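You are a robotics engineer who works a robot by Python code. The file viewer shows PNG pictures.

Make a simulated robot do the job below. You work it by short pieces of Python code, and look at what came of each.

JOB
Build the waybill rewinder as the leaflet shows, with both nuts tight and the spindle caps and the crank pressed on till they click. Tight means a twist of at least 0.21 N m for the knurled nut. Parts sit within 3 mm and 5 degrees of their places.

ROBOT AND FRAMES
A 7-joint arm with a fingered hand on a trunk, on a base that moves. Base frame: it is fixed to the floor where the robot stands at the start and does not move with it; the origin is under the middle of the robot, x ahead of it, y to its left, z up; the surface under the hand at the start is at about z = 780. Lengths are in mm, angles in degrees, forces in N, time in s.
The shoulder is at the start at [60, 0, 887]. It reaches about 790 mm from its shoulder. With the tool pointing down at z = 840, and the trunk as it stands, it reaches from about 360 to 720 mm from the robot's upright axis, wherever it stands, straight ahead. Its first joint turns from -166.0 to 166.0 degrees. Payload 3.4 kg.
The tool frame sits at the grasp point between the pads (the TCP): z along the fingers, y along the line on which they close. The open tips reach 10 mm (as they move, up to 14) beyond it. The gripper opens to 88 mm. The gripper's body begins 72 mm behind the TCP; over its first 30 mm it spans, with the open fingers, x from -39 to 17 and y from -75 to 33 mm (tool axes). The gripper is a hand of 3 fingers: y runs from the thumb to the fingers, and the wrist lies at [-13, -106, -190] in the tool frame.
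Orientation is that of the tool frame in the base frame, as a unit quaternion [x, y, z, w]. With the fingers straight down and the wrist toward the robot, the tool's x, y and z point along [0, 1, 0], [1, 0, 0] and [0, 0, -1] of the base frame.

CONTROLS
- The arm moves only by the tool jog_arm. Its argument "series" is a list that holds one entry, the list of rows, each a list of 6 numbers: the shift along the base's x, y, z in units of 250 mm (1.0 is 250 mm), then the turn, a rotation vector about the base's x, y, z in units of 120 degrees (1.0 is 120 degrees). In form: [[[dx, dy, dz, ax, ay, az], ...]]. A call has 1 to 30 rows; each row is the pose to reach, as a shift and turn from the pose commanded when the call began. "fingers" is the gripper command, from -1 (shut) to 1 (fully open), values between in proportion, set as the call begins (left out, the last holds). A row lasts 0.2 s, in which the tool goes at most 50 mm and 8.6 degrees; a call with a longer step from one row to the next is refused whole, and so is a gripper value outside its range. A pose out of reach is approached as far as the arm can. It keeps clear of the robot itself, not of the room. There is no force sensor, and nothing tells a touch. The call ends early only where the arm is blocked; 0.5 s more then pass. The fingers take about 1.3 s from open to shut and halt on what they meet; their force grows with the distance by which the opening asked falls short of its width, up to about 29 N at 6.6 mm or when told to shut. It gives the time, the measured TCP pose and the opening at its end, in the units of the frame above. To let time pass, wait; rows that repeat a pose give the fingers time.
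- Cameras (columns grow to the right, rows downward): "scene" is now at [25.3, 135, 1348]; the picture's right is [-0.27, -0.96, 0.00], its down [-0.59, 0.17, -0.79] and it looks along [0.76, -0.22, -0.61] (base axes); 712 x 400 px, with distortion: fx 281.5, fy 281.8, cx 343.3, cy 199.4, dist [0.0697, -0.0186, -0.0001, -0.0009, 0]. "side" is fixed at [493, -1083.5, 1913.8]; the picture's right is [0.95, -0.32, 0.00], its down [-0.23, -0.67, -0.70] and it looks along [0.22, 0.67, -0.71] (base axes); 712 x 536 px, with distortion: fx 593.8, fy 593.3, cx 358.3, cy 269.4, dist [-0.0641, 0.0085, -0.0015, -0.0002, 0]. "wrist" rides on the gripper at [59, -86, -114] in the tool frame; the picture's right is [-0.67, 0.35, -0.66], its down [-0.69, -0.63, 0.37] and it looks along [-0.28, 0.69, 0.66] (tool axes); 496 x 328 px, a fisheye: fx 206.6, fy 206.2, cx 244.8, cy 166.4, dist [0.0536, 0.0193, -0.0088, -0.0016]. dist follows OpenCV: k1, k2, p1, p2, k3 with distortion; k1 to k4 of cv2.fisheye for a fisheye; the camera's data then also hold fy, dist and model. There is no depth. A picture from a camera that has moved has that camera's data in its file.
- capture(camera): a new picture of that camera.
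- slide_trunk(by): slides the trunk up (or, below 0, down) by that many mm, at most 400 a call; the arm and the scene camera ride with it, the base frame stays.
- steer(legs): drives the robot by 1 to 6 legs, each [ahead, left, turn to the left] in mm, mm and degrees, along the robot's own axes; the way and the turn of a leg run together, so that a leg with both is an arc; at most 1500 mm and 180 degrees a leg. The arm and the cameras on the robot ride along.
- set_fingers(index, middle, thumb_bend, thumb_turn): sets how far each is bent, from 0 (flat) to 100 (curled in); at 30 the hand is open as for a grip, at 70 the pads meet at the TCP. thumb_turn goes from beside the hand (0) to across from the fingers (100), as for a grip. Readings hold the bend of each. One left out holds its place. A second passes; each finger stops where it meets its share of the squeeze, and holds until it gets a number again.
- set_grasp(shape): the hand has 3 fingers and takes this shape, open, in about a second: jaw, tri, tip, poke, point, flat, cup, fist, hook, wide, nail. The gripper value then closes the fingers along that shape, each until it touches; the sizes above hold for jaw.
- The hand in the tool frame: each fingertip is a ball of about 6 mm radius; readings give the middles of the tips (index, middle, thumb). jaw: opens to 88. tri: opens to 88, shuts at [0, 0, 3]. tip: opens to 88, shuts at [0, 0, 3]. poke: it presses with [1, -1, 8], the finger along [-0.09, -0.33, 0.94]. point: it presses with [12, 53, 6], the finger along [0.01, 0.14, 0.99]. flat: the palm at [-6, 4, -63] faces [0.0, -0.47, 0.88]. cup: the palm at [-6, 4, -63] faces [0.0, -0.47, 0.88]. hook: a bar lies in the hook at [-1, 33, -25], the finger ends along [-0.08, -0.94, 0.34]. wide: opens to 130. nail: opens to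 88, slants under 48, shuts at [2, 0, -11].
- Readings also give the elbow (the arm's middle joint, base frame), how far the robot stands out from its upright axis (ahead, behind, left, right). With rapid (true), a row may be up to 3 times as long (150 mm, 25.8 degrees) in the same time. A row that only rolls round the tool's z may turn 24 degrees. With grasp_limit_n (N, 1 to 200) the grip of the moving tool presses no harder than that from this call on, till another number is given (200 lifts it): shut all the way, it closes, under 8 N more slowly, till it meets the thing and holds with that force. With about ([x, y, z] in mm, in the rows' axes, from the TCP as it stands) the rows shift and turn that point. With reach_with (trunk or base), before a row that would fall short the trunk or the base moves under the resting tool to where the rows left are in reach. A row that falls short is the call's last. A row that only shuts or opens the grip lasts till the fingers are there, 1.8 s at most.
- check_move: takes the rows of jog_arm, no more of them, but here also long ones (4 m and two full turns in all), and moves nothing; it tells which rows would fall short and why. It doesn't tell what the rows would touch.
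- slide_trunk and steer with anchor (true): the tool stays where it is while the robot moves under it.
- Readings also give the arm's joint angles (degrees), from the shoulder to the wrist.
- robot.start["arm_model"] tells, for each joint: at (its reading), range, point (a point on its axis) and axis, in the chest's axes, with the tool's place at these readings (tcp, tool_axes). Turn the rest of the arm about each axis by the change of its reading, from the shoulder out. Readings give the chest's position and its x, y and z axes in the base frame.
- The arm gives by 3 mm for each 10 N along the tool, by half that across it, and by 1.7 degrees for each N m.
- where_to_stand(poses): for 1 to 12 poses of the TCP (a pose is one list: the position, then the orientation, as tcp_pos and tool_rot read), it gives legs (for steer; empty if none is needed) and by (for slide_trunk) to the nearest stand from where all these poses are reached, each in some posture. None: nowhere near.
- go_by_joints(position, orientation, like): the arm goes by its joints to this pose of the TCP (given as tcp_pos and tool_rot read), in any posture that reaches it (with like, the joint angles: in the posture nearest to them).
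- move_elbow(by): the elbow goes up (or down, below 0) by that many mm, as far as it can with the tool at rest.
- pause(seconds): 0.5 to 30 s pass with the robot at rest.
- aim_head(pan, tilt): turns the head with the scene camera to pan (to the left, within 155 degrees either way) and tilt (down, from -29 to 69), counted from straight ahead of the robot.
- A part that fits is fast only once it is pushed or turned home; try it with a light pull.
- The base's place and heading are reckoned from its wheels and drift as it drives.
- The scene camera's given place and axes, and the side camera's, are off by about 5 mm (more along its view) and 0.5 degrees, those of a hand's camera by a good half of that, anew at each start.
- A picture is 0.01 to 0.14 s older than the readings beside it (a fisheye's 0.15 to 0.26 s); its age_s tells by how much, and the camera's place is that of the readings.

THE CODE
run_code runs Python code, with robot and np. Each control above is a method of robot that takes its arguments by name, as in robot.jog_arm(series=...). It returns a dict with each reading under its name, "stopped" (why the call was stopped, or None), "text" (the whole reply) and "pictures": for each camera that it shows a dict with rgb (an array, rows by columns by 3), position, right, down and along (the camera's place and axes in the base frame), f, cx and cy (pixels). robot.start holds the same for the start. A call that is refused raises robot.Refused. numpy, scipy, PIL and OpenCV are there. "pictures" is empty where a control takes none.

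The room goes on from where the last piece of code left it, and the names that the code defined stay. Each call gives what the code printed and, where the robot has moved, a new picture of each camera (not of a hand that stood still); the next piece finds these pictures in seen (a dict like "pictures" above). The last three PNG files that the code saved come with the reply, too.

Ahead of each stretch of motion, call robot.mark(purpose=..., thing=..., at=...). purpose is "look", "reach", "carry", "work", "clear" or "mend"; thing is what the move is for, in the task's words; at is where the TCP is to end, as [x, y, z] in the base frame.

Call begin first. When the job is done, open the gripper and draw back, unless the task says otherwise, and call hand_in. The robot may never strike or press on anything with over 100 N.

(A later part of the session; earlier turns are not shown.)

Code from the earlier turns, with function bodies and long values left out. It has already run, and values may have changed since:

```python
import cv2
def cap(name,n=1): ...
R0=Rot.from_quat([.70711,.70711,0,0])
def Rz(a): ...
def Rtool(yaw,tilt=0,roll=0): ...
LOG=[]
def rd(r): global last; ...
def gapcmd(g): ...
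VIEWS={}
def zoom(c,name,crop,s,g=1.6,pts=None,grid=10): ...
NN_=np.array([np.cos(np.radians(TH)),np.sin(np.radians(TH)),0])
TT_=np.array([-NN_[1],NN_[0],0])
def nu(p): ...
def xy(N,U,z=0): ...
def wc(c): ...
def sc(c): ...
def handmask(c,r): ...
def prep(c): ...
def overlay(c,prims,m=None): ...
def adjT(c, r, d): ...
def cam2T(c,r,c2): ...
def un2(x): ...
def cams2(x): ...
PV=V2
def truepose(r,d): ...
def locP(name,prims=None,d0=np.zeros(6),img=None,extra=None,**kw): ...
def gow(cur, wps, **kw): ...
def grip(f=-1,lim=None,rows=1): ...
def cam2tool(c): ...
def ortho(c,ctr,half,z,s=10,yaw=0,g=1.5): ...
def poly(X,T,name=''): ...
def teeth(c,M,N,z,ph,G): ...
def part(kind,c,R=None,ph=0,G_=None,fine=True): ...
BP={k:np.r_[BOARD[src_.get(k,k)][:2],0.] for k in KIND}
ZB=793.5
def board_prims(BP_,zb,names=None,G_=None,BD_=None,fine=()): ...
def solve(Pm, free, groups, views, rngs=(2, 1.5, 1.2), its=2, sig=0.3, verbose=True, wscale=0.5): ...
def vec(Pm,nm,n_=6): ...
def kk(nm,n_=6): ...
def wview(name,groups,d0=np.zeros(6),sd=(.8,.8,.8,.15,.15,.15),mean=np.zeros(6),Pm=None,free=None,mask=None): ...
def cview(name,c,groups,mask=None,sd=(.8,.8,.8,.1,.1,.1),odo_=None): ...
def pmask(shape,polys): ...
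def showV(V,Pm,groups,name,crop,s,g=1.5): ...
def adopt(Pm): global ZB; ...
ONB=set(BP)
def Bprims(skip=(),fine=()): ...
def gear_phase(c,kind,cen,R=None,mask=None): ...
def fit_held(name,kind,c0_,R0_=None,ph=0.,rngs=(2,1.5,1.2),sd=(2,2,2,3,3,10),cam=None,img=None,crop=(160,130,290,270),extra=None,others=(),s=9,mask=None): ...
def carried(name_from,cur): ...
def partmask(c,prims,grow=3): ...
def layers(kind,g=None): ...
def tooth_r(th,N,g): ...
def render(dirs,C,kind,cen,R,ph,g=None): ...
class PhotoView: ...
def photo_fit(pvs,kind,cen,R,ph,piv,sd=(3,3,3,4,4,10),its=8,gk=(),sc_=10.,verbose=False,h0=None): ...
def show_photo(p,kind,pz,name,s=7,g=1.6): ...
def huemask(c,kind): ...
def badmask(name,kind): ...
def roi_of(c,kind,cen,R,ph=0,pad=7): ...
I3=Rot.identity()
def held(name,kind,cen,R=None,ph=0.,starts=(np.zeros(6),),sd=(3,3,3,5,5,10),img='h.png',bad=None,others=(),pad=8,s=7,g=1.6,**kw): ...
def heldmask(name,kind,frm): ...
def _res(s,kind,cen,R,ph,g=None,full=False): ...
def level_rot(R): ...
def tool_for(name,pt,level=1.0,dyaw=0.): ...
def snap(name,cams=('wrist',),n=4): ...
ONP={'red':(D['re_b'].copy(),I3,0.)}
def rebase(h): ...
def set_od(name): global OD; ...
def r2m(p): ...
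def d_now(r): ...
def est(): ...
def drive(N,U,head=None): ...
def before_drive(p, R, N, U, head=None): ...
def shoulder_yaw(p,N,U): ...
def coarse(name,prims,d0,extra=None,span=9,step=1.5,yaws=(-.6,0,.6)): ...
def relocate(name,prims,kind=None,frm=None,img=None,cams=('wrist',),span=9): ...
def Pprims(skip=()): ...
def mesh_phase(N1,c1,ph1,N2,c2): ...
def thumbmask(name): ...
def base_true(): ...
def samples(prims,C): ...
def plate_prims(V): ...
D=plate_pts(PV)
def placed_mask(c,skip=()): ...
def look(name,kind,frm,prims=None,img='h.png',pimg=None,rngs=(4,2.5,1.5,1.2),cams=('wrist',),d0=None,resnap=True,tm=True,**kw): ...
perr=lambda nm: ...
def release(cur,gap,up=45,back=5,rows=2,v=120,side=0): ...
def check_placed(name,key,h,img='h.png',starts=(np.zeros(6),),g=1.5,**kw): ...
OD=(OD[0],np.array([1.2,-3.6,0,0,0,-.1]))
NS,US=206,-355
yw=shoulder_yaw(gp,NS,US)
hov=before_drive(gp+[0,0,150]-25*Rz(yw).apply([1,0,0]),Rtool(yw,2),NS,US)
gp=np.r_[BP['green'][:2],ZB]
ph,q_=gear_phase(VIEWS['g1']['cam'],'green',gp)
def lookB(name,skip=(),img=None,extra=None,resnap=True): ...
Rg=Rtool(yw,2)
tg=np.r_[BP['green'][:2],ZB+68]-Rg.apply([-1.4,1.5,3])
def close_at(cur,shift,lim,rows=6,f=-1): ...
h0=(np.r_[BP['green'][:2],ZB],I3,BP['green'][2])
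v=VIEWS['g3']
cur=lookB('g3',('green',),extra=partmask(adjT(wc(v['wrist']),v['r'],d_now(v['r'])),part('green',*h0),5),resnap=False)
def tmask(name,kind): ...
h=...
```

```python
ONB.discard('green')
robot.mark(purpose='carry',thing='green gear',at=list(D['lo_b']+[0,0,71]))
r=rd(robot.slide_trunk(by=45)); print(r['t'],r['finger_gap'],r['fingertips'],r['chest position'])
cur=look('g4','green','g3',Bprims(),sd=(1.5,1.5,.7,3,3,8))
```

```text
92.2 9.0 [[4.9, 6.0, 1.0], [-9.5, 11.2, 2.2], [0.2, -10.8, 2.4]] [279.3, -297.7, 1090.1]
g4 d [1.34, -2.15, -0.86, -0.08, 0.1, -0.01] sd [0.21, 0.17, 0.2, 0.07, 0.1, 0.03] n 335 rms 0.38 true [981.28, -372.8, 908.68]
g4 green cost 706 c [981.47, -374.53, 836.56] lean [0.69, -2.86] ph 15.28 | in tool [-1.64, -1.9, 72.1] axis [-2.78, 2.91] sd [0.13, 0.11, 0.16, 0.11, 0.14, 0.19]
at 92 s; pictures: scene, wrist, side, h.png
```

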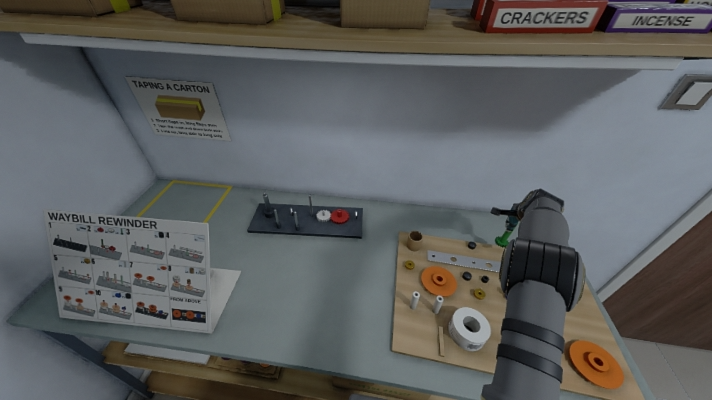

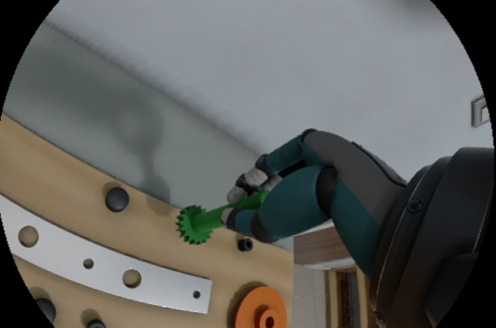

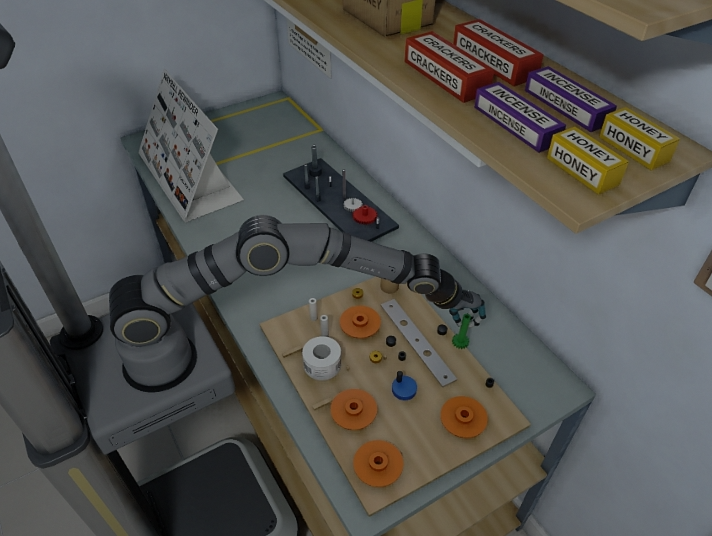

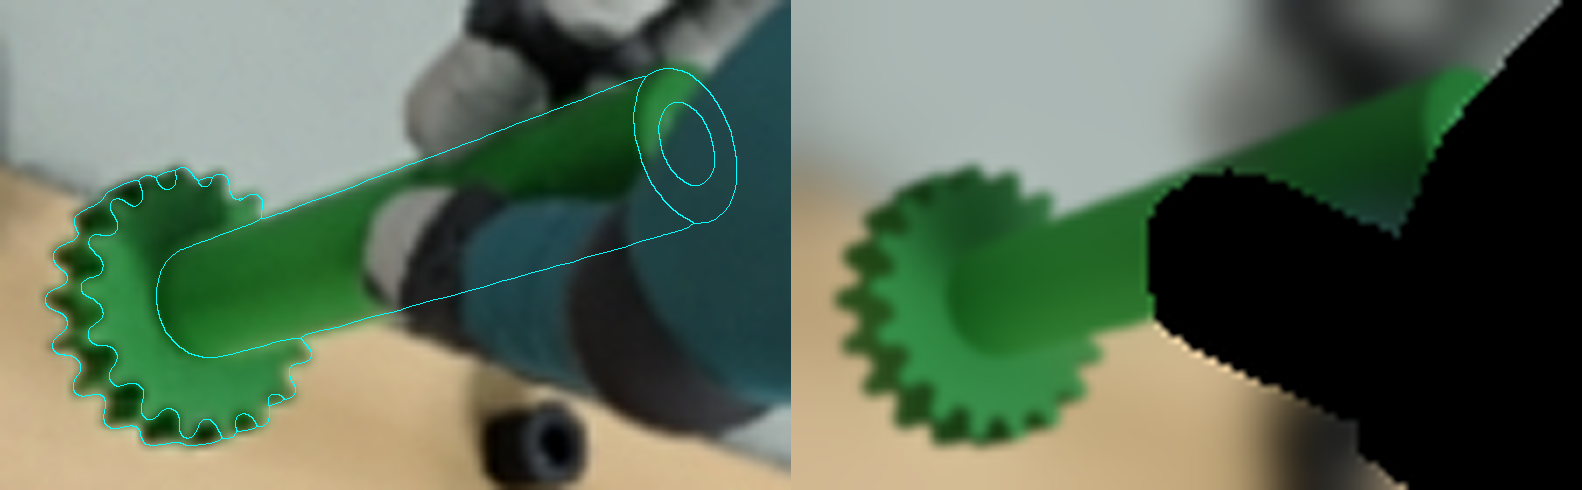

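```python
NS,US=213,35
hov=before_drive(D['lo_t']+[0,0,71+24]-26*NN_-10*TT_,Rtool(14,2),NS,US); print(nu(hov[0]),nu(cur[0]))
gow(cur,[(cur[0]+[0,0,45]+20*TT_,None),hov],blend=60,v=200)
drive(NS,US)
cur=relocate('g5',plate_prims(PV),'green','g4',img='a.png')
h=held('g5','green',*carried('g4',cur),sd=(1.5,1.5,.7,3,3,8),bad=tmask('g5','green'))
print(last['elbow'],nu(np.array(last['elbow'])))
```

```text
[ 910.  -344.7  994.4] [ 875.3 -579.4  908.7]
rows 10 t 95.2 tcp [961.5, -135.1, 994.4] moved-asked [-0.2 -1.1 -0.4] gap 7.2 q [-5.7, 50.4, -13.5, 56.0, 19.0, 36.1, -12.0]
drove [7.1, 388.4] 0.0 -> nu [215.5  40.9] 12.94 t 97.9 None
g5 d [1.85, -8.76, -0.88, -0.11, 0.0, -0.13] sd [0.3, 0.21, 0.22, 0.06, 0.09, 0.03] n 370 rms 0.18 true [883.08, 242.44, 994.73]
  drift [0.43, -6.62, -0.02, -0.16, 0.0, -0.13]
  base [214.4  35.8] 12.82
g5 green cost 958 c [884.08, 241.46, 922.75] lean [1.75, -3.61] ph 20.09 | in tool [-1.41, -1.89, 71.95] axis [-3.75, 2.91] sd [0.18, 0.1, 0.19, 0.09, 0.15, 0.22]
[471.1, 166.1, 1230.0] [ 496.1   58.5 1230. ]
at 98 s; pictures: scene, wrist, side, a.png, h.png
```

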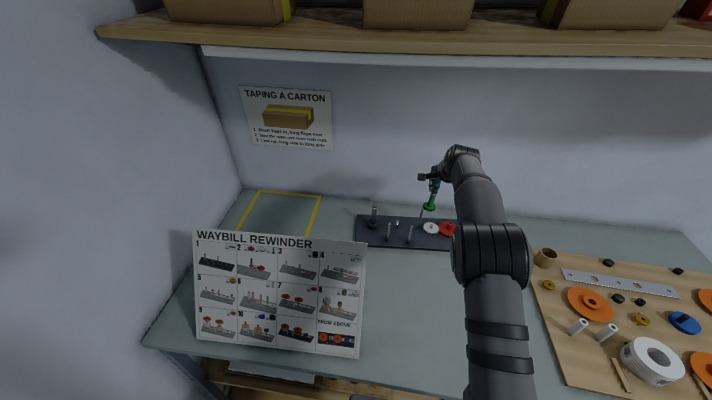

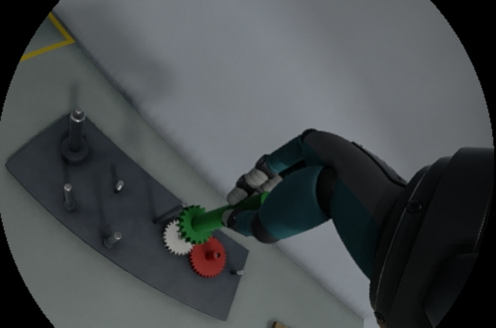

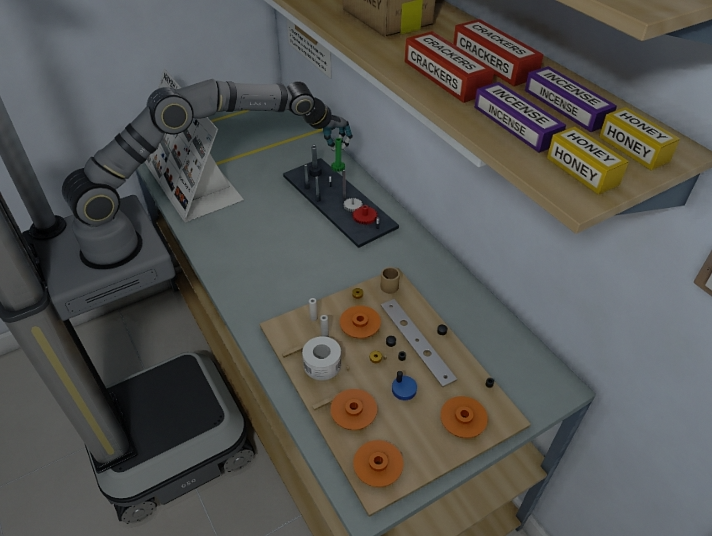

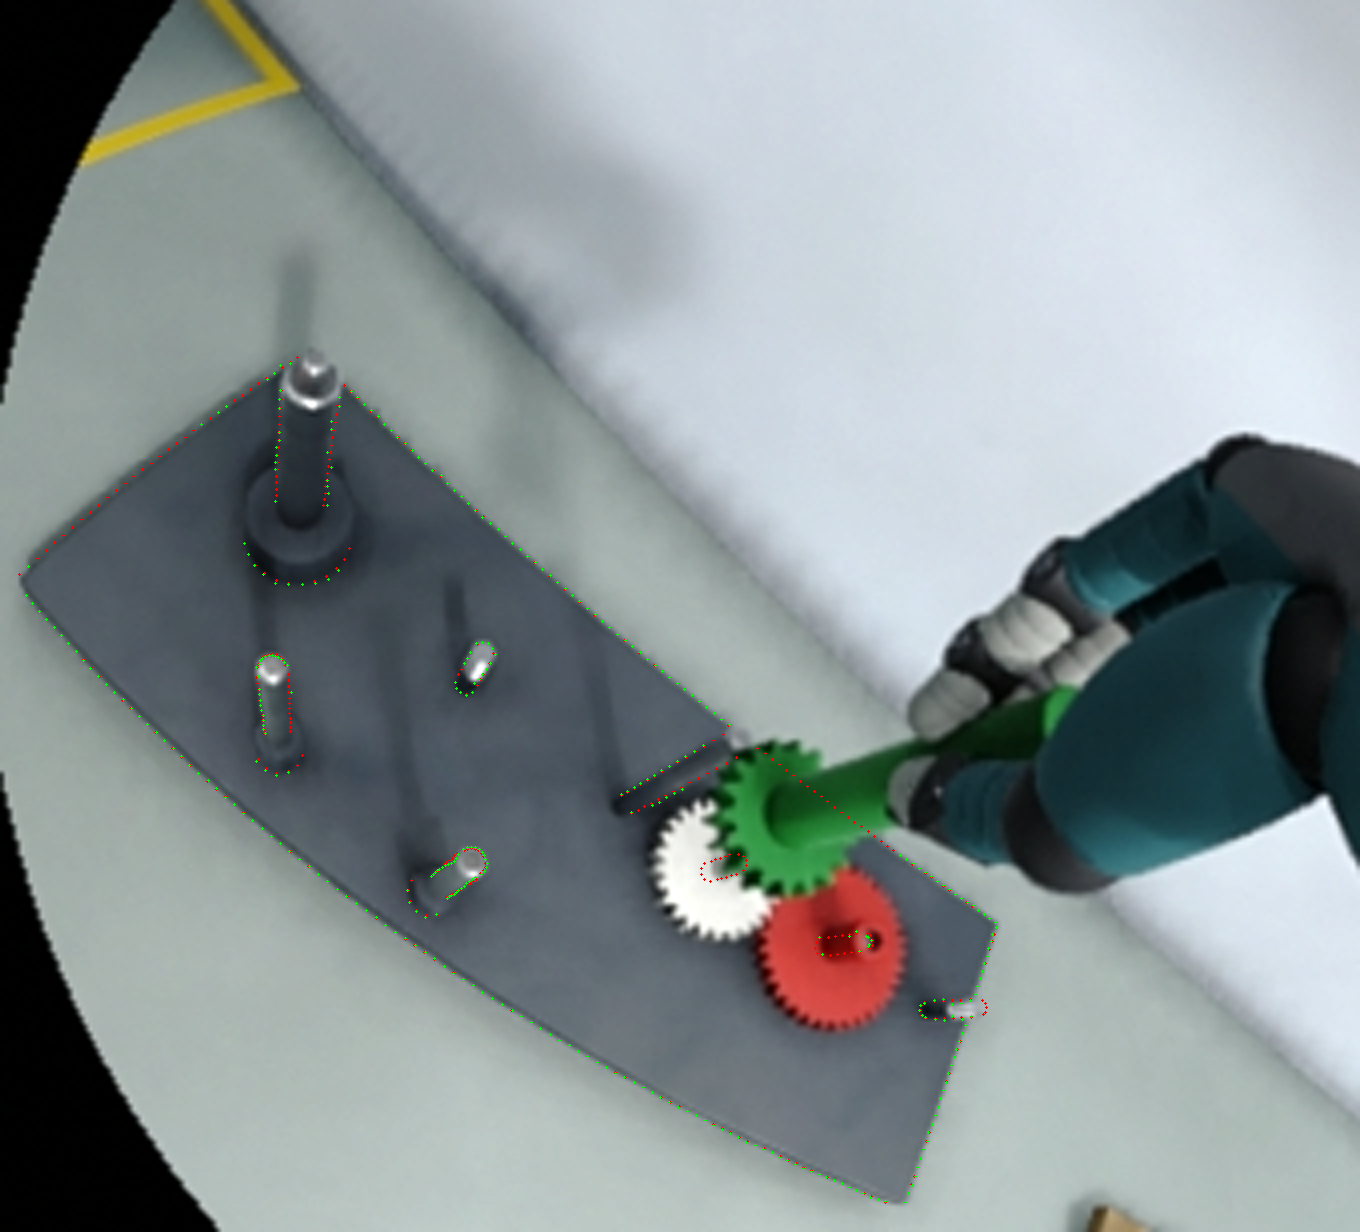

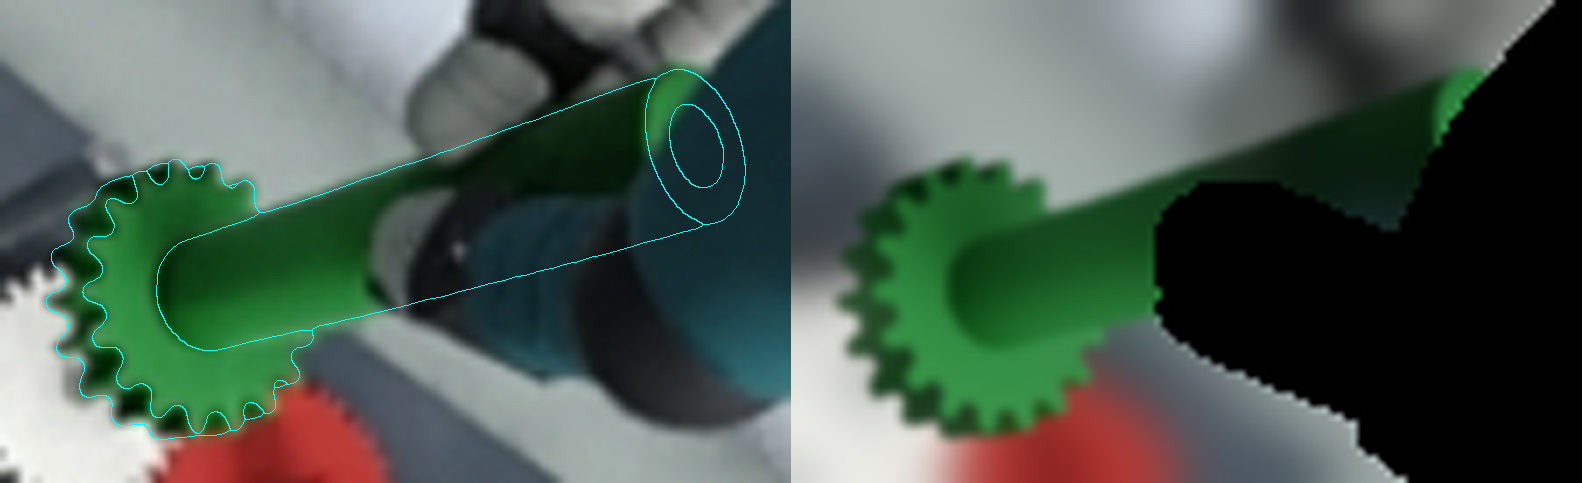

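```python
for r_ in LOG[-5:]: print(r_['t'],r_['finger_gap'],r_['fingertips'],r_['bend'])
want=mesh_phase(26,D['id_b'],ONP['white'][2],18,D['lo_b']); pw=20.
dy=-perr('g5'); print('dyaw',dy)
tg=tool_for('g5',D['lo_t']+[0,0,2],dyaw=dy); print(nu(tg[0]),np.degrees((tg[1]*R0.inv()).as_rotvec()))
def wrist_dist(p,R):
    b,hd=base_true(); sh=np.r_[b[:2],last['chest position'][2]]+Rz(hd).apply([60,0,0]); return np.linalg.norm(p+R.apply([-13,-106,-190])-sh)
print(wrist_dist(*tg),wrist_dist(tg[0]-[0,0,107],tg[1]))
Sx=sc(cap('side',4)); pr=part('green',*VIEWS['g5']['held'])
zoom(Sx,'a.png',(310,110,380,200),13,1.8,overlay(Sx,pr));
```

```text
89.4 35.0 [[5.5, 23.3, 3.4], [-9.1, 23.9, 2.3], [0.2, -25.7, 2.6]] [54.0, 54.0, 54.0, 100.0]
91.1 10.3 [[4.9, 6.0, 1.0], [-9.1, 11.4, 3.1], [0.2, -10.8, 2.4]] [71.0, 65.0, 65.0, 100.0]
92.2 9.0 [[4.9, 6.0, 1.0], [-9.5, 11.2, 2.2], [0.2, -10.8, 2.4]] [70.0, 65.0, 66.0, 100.0]
95.2 7.2 [[3.7, 5.7, 2.9], [-8.7, 11.3, 2.6], [-1.9, -10.6, 2.7]] [70.0, 65.0, 66.0, 100.0]
97.9 8.8 [[4.5, 5.5, 1.8], [-8.4, 10.3, 3.5], [-0.9, -11.6, 1.5]] [71.0, 66.0, 66.0, 100.0]
dyaw 7.376337737607713
[938.8  59.9 973.2] [-3.2 -3.6 21.5]
554.5193961246634 551.7397715169071
at 98 s; pictures: a.png
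```

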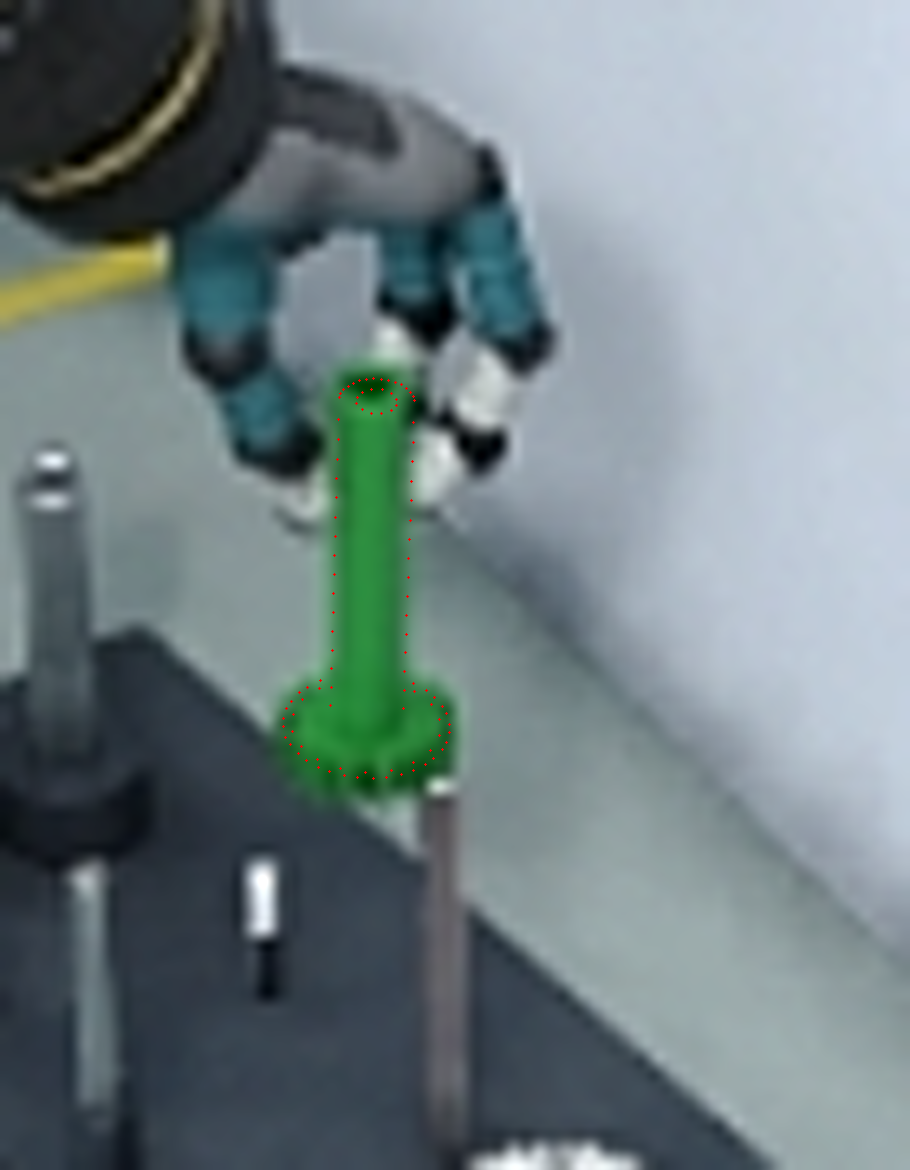

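```python
tg=tool_for('g5',D['lo_t']+[0,0,3],level=.85,dyaw=5)
gow(cur,[(tg[0]+[0,0,7]-2*NN_,tg[1]),(tg[0],tg[1],22)],v=80,hold=1)
cur=look('g6','green','g5',sd=(1.5,1.5,.7,3,3,8),pimg='a.png')
print('bore-pin',np.round(VIEWS['g6']['held'][0]-D['lo_t'],2).tolist(),perr('g6'),last['fingertips'])
Sx=sc(cap('side',4)); zoom(Sx,'b.png',(310,110,380,200),13,1.8,overlay(Sx,part('green',*VIEWS['g6']['held'])));
```

```text
rows 5 t 99.2 tcp [901.2, 272.3, 974.5] moved-asked [-0.9 -0.5 -0.1] gap 9.6 q [-5.9, 59.8, -13.0, 43.3, 17.4, 38.2, -13.6]
g6 d [0.34, -8.36, -0.63, -0.14, -0.12, -0.19] sd [0.21, 0.16, 0.2, 0.05, 0.07, 0.04] n 322 rms 0.16 true [902.58, 264.73, 974.59]
g6 green cost 848 c [908.63, 259.68, 903.18] lean [-2.53, 0.4] ph 17.04 | in tool [-2.78, 0.57, 71.79] axis [-1.98, 0.55] sd [0.18, 0.08, 0.18, 0.09, 0.13, 0.25]
bore-pin [2.04, -0.07, 3.73] -5.665486224910865 [[4.5, 5.5, 1.8], [-8.2, 10.9, 1.8], [0.7, -11.0, 1.3]]
at 99 s; pictures: scene, wrist, side, a.png, h.png, b.png
```

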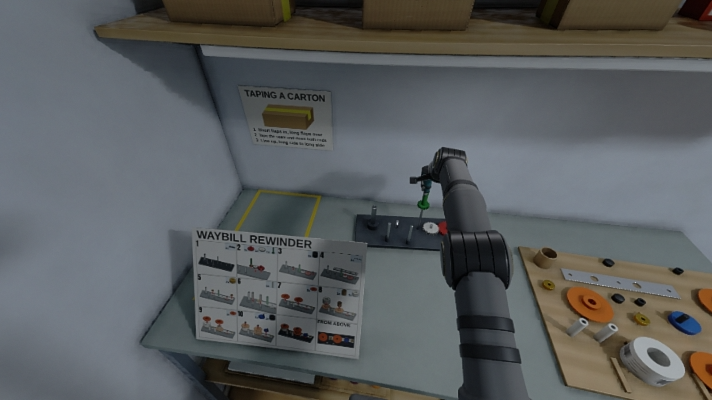

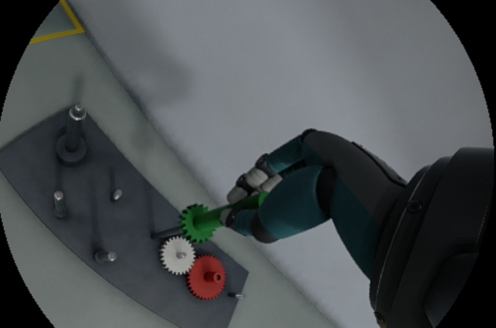

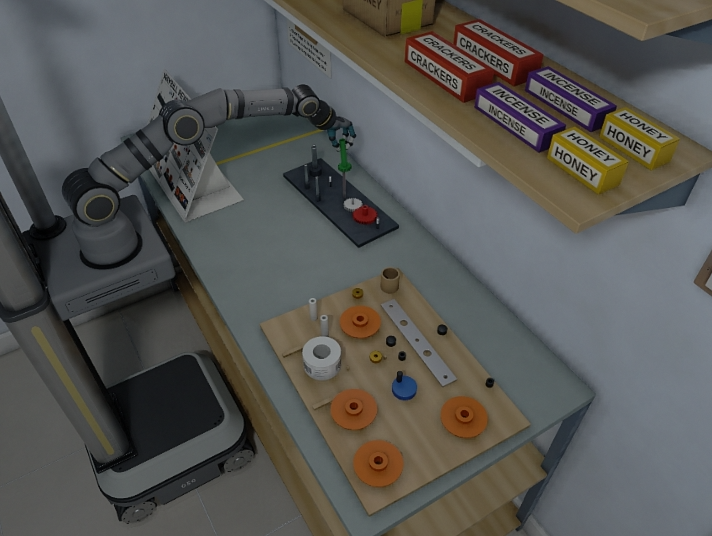

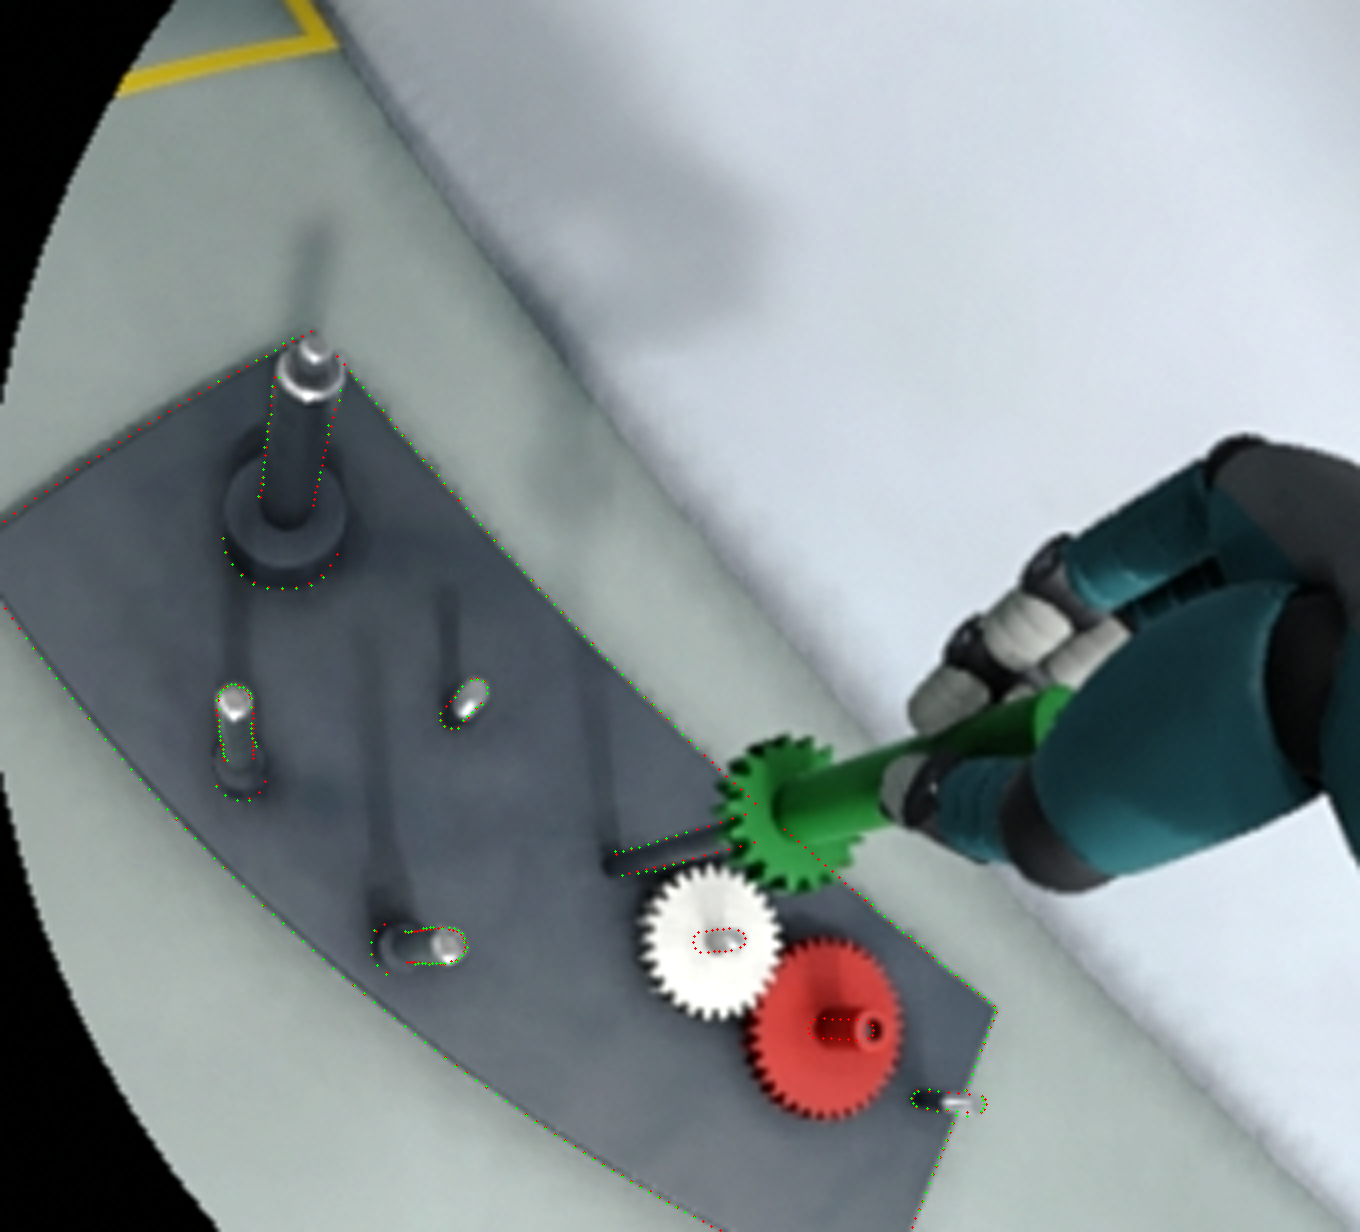

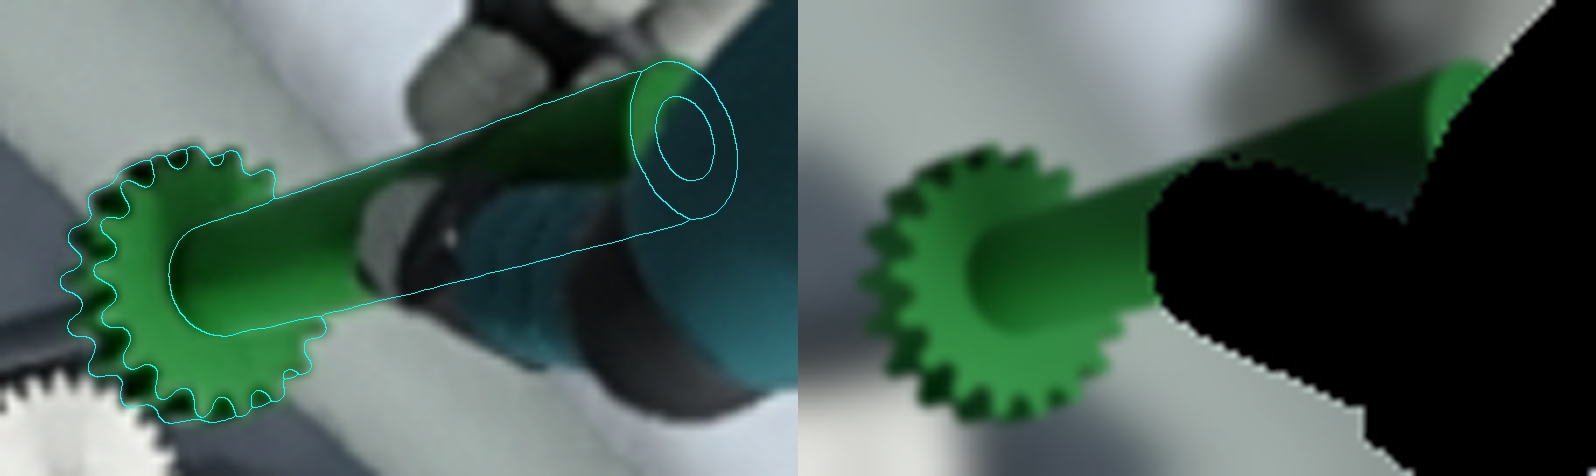

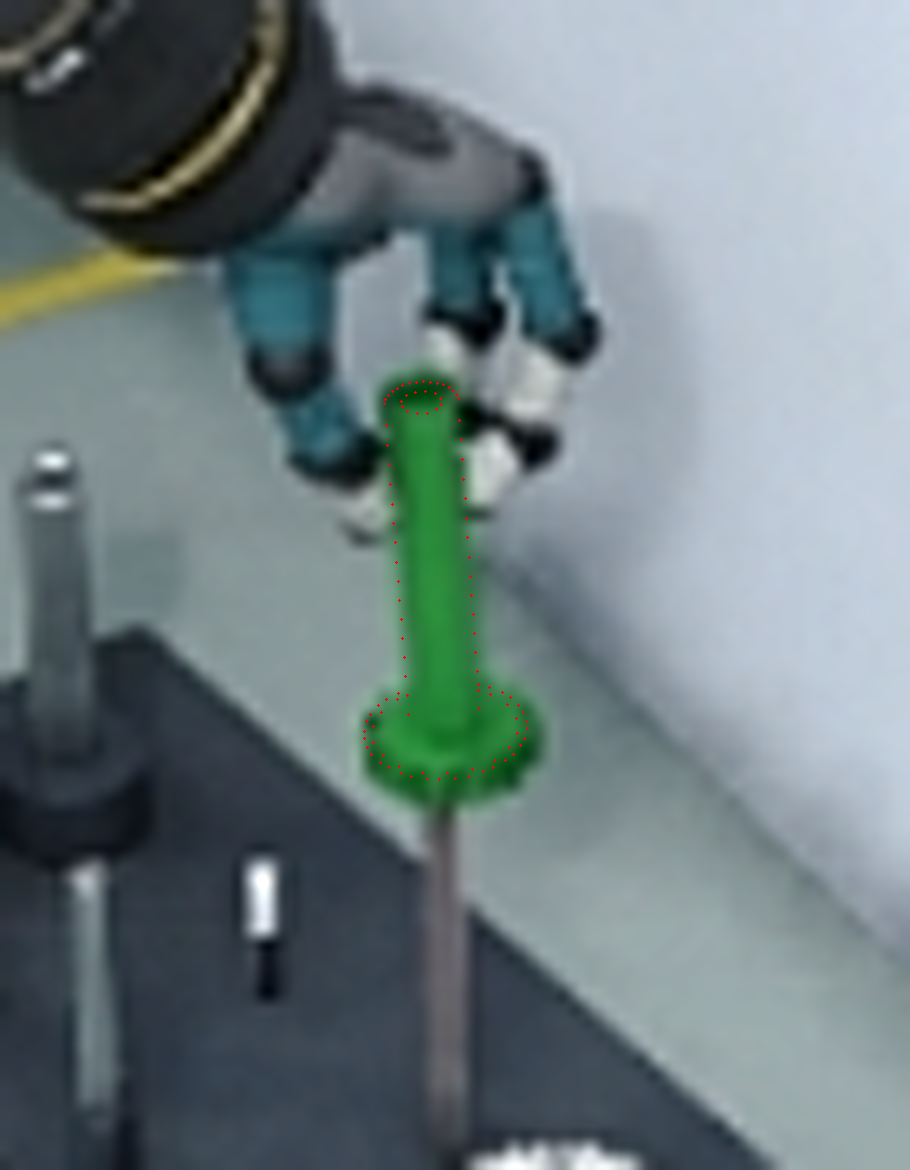

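```python
tg=tool_for('g6',D['lo_t']+[0,0,1.5],level=.6,dyaw=0)
gow(cur,[tg],v=8,w=4,hold=1)
cur=look('g7','green','g6',sd=(1.5,1.5,.7,3,3,8))
print('bore-pin',np.round(VIEWS['g7']['held'][0]-D['lo_t'],2).tolist(),perr('g7'),last['fingertips'])
```

```text
rows 3 t 100.4 tcp [902.2, 272.6, 972.2] moved-asked [ 1.1  0.5 -0.2] gap 8.4 q [-5.2, 61.5, -12.8, 40.2, 17.5, 40.8, -13.4]
g7 d [2.15, -5.7, 0.03, -0.11, -0.13, -0.14] sd [0.22, 0.19, 0.2, 0.05, 0.07, 0.04] n 304 rms 0.17 true [903.25, 264.78, 972.34]
g7 green cost 790 c [906.62, 261.63, 901.1] lean [-0.53, -1.09] ph 18.46 | in tool [-0.82, -0.0, 71.38] axis [-3.47, 0.88] sd [0.15, 0.08, 0.17, 0.09, 0.12, 0.19]
bore-pin [0.04, 1.89, 1.66] -4.14287677905628 [[4.5, 5.5, 1.8], [-9.4, 11.1, 2.7], [-0.4, -10.3, 2.1]]
at 100 s; pictures: scene, wrist, side, h.png
```

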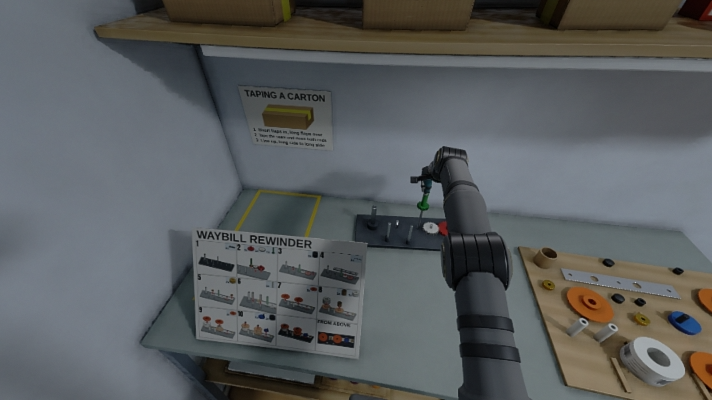

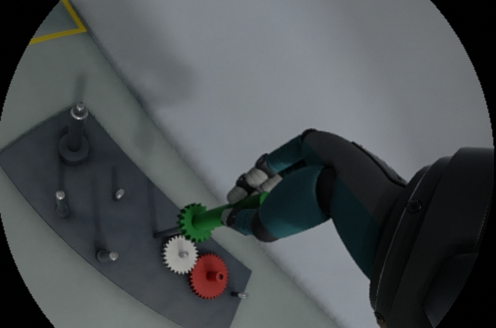

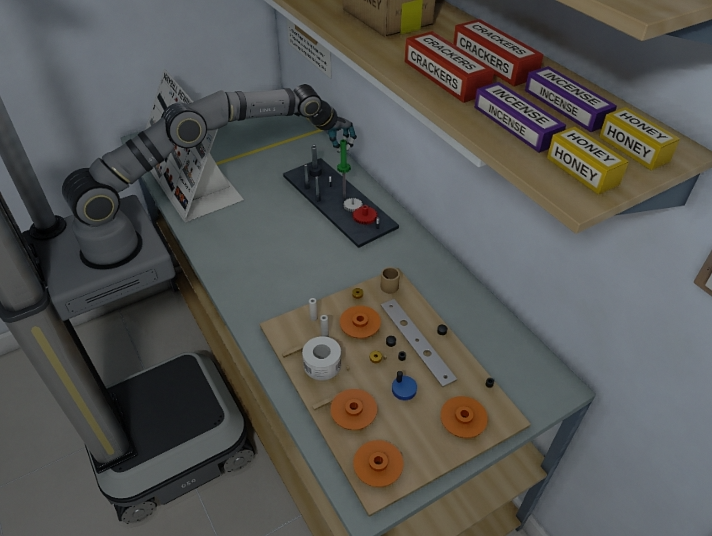

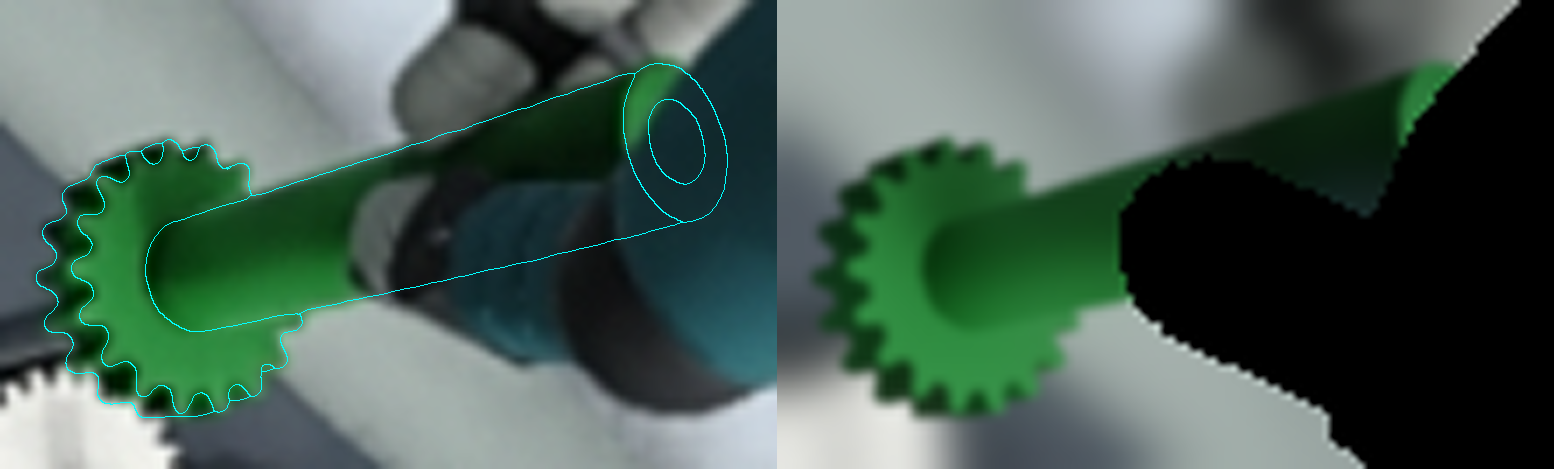

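```python
gow(cur,[(cur[0]+[0,-1.5,-1.2],cur[1])],v=4,hold=1)
cur=look('g8','green','g7',sd=(1.5,1.5,.7,3,3,8),img=None)
print('bore-pin',np.round(VIEWS['g8']['held'][0]-D['lo_t'],2).tolist(),perr('g8'),last['fingertips'])
```

```text
rows 3 t 101.6 tcp [900.8, 270.3, 971.4] moved-asked [-1.4 -0.8  0.4] gap 8.4 q [-5.1, 61.4, -12.7, 40.7, 17.5, 40.4, -13.7]
g8 d [1.92, -6.35, 0.64, -0.12, -0.07, -0.26] sd [0.21, 0.17, 0.2, 0.05, 0.07, 0.03] n 313 rms 0.18 true [902.76, 263.65, 971.23]
g8 green cost 818 c [905.97, 260.44, 899.97] lean [-0.34, -1.05] ph 18.43 | in tool [-0.86, -0.03, 71.4] axis [-3.46, 0.96] sd [0.18, 0.08, 0.19, 0.09, 0.15, 0.25]
bore-pin [-0.62, 0.7, 0.53] -4.181247628120786 [[4.5, 5.5, 1.8], [-9.4, 11.1, 2.7], [-0.4, -10.3, 2.1]]
at 102 s; pictures: scene, wrist, side
```

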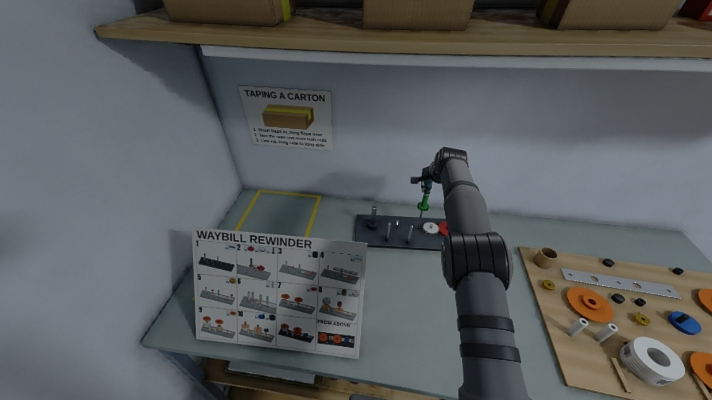

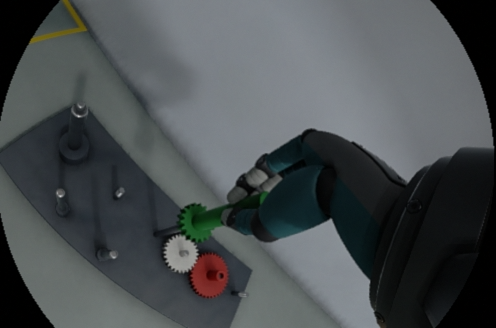

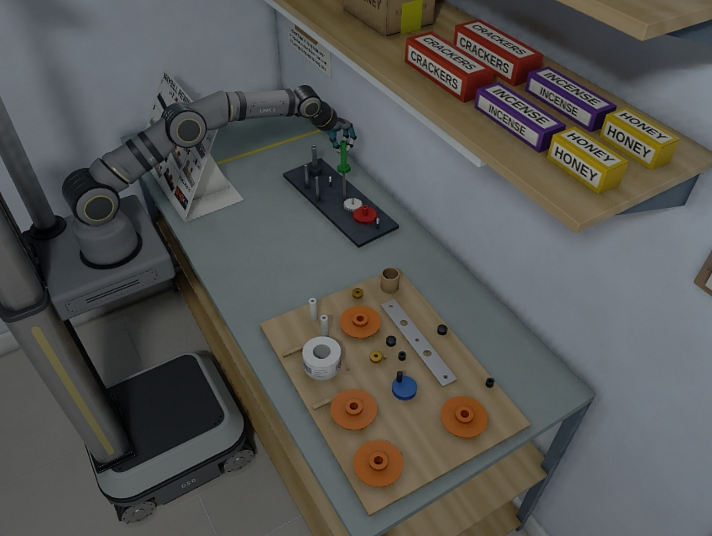

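```python
p_=cur[0]+[.6,-.7,0]
gow(cur,[(p_,cur[1],4),(p_-[0,0,3],cur[1],5),(p_-[0,0,7.5],cur[1],10)],blend=.3,hold=1)
cur=look('g9','green','g8',sd=(1.5,1.5,2,3,3,8))
print('bore-pin',np.round(VIEWS['g9']['held'][0]-D['lo_t'],2).tolist(),perr('g9'),last['fingertips'])
```

```text
rows 7 t 103.2 tcp [902.1, 269.9, 963.9] moved-asked [0.7 0.3 0. ] gap 8.3 q [-5.0, 61.9, -12.5, 40.9, 17.6, 39.7, -13.9]
g9 d [2.7, -6.75, 0.18, -0.08, -0.08, -0.15] sd [0.2, 0.17, 0.19, 0.05, 0.07, 0.04] n 296 rms 0.17 true [903.86, 262.91, 964.69]
g9 green cost 814 c [906.56, 259.94, 893.53] lean [0.11, -1.27] ph 18.59 | in tool [-0.43, -0.48, 71.27] axis [-3.85, 1.36] sd [0.19, 0.09, 0.2, 0.09, 0.14, 0.22]
bore-pin [-0.02, 0.19, -5.91] -4.045235940529864 [[4.5, 5.5, 1.8], [-9.4, 11.1, 2.7], [-0.4, -10.3, 2.1]]
at 103 s; pictures: scene, wrist, side, h.png
```

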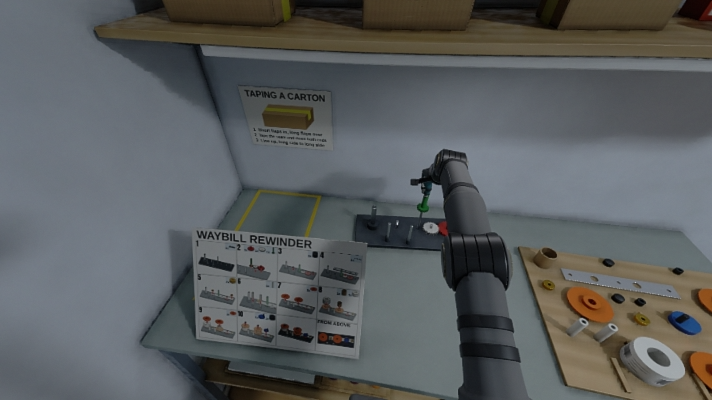

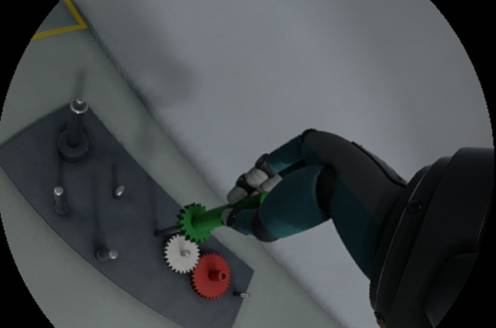

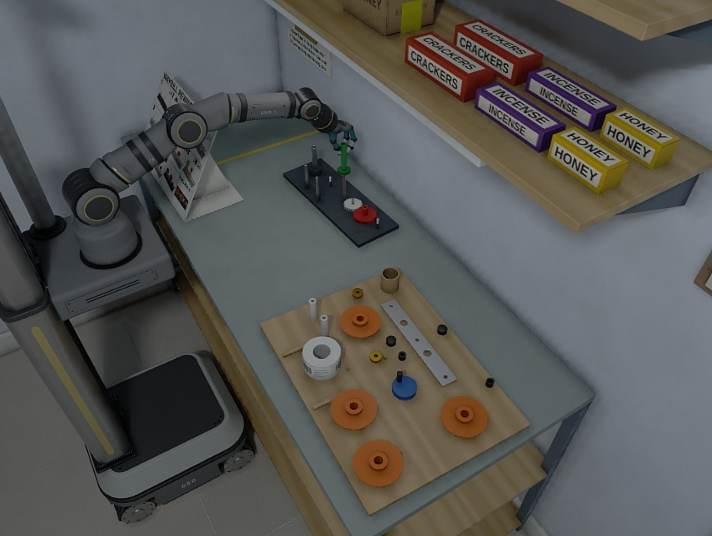

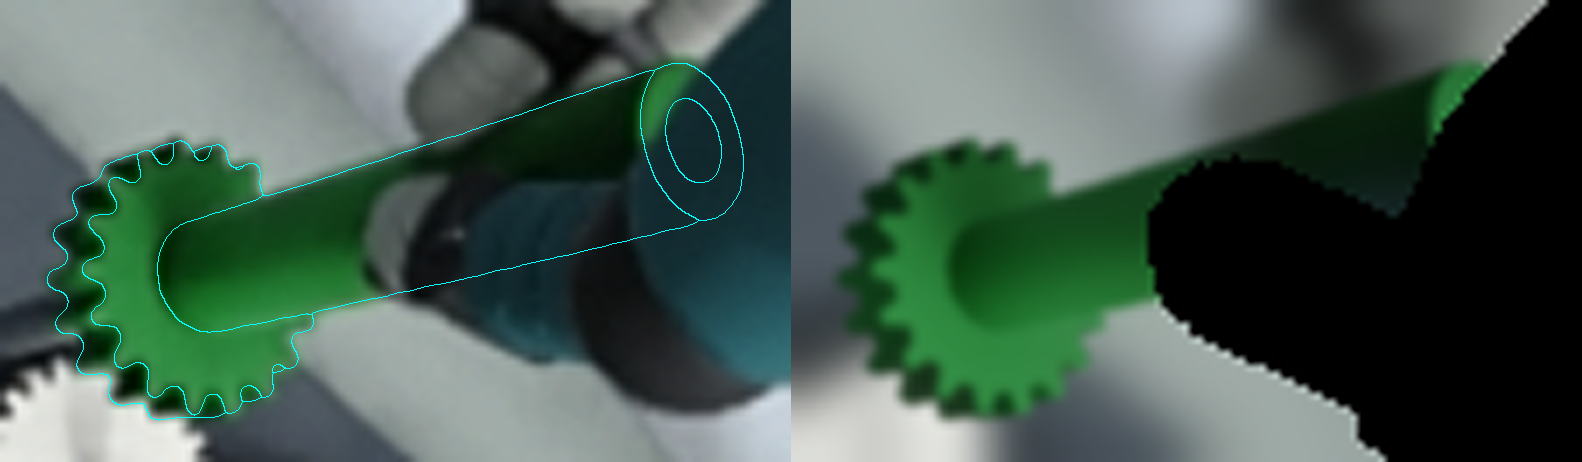

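```python
t1=tool_for('g9',D['lo_t']+[0,0,-14],level=.9,dyaw=0); t2=tool_for('g9',D['lo_b']+[0,0,14],level=.9,dyaw=-perr('g9'))
gow(cur,[(t1[0],t1[1],20),(t2[0]+[0,0,6],t2[1],70),(t2[0],t2[1],20)],blend=3,hold=1)
cur=look('g10','green','g9',sd=(1.5,1.5,2,3,3,8))
print('bore-foot',np.round(VIEWS['g10']['held'][0]-D['lo_b'],2).tolist(),perr('g10'),last['fingertips'])
v=VIEWS['g10']; c=v['cam']; b=handmask(c,v['r'])|partmask(c,part('green',*v['held']),1)
pv=PhotoView(c,roi_of(c,'white',*ONP['white']),b); pz,c0_,s_,h_=photo_fit([pv],'white',*ONP['white'],ONP['white'][0],sd=(.5,.5,.01,.01,.01,5)); print('white phase now',pz[2],ONP['white'][2])
```

```text
rows 10 t 105.6 tcp [902.0, 271.5, 878.2] moved-asked [ 0.3  0.6 -0. ] gap 8.2 q [-3.1, 70.1, -8.1, 41.3, 18.2, 31.5, -20.8]
g10 d [1.72, -7.11, 1.07, -0.01, -0.09, -0.16] sd [0.07, 0.08, 0.1, 0.03, 0.04, 0.03] n 299 rms 0.15 true [903.5, 263.64, 879.59]
g10 green cost 861 c [906.15, 259.6, 808.29] lean [0.56, -0.26] ph 19.22 | in tool [-0.22, -0.45, 71.46] axis [-4.09, 1.46] sd [0.25, 0.09, 0.26, 0.11, 0.17, 0.25]
bore-foot [-0.44, -0.15, 14.35] 0.6184085045169923 [[4.5, 5.5, 1.8], [-9.1, 12.6, 3.8], [-0.4, -10.3, 2.1]]
white phase now 43.048365714970735 43.138902659350414
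at 106 s; pictures: scene, wrist, side, h.png
```

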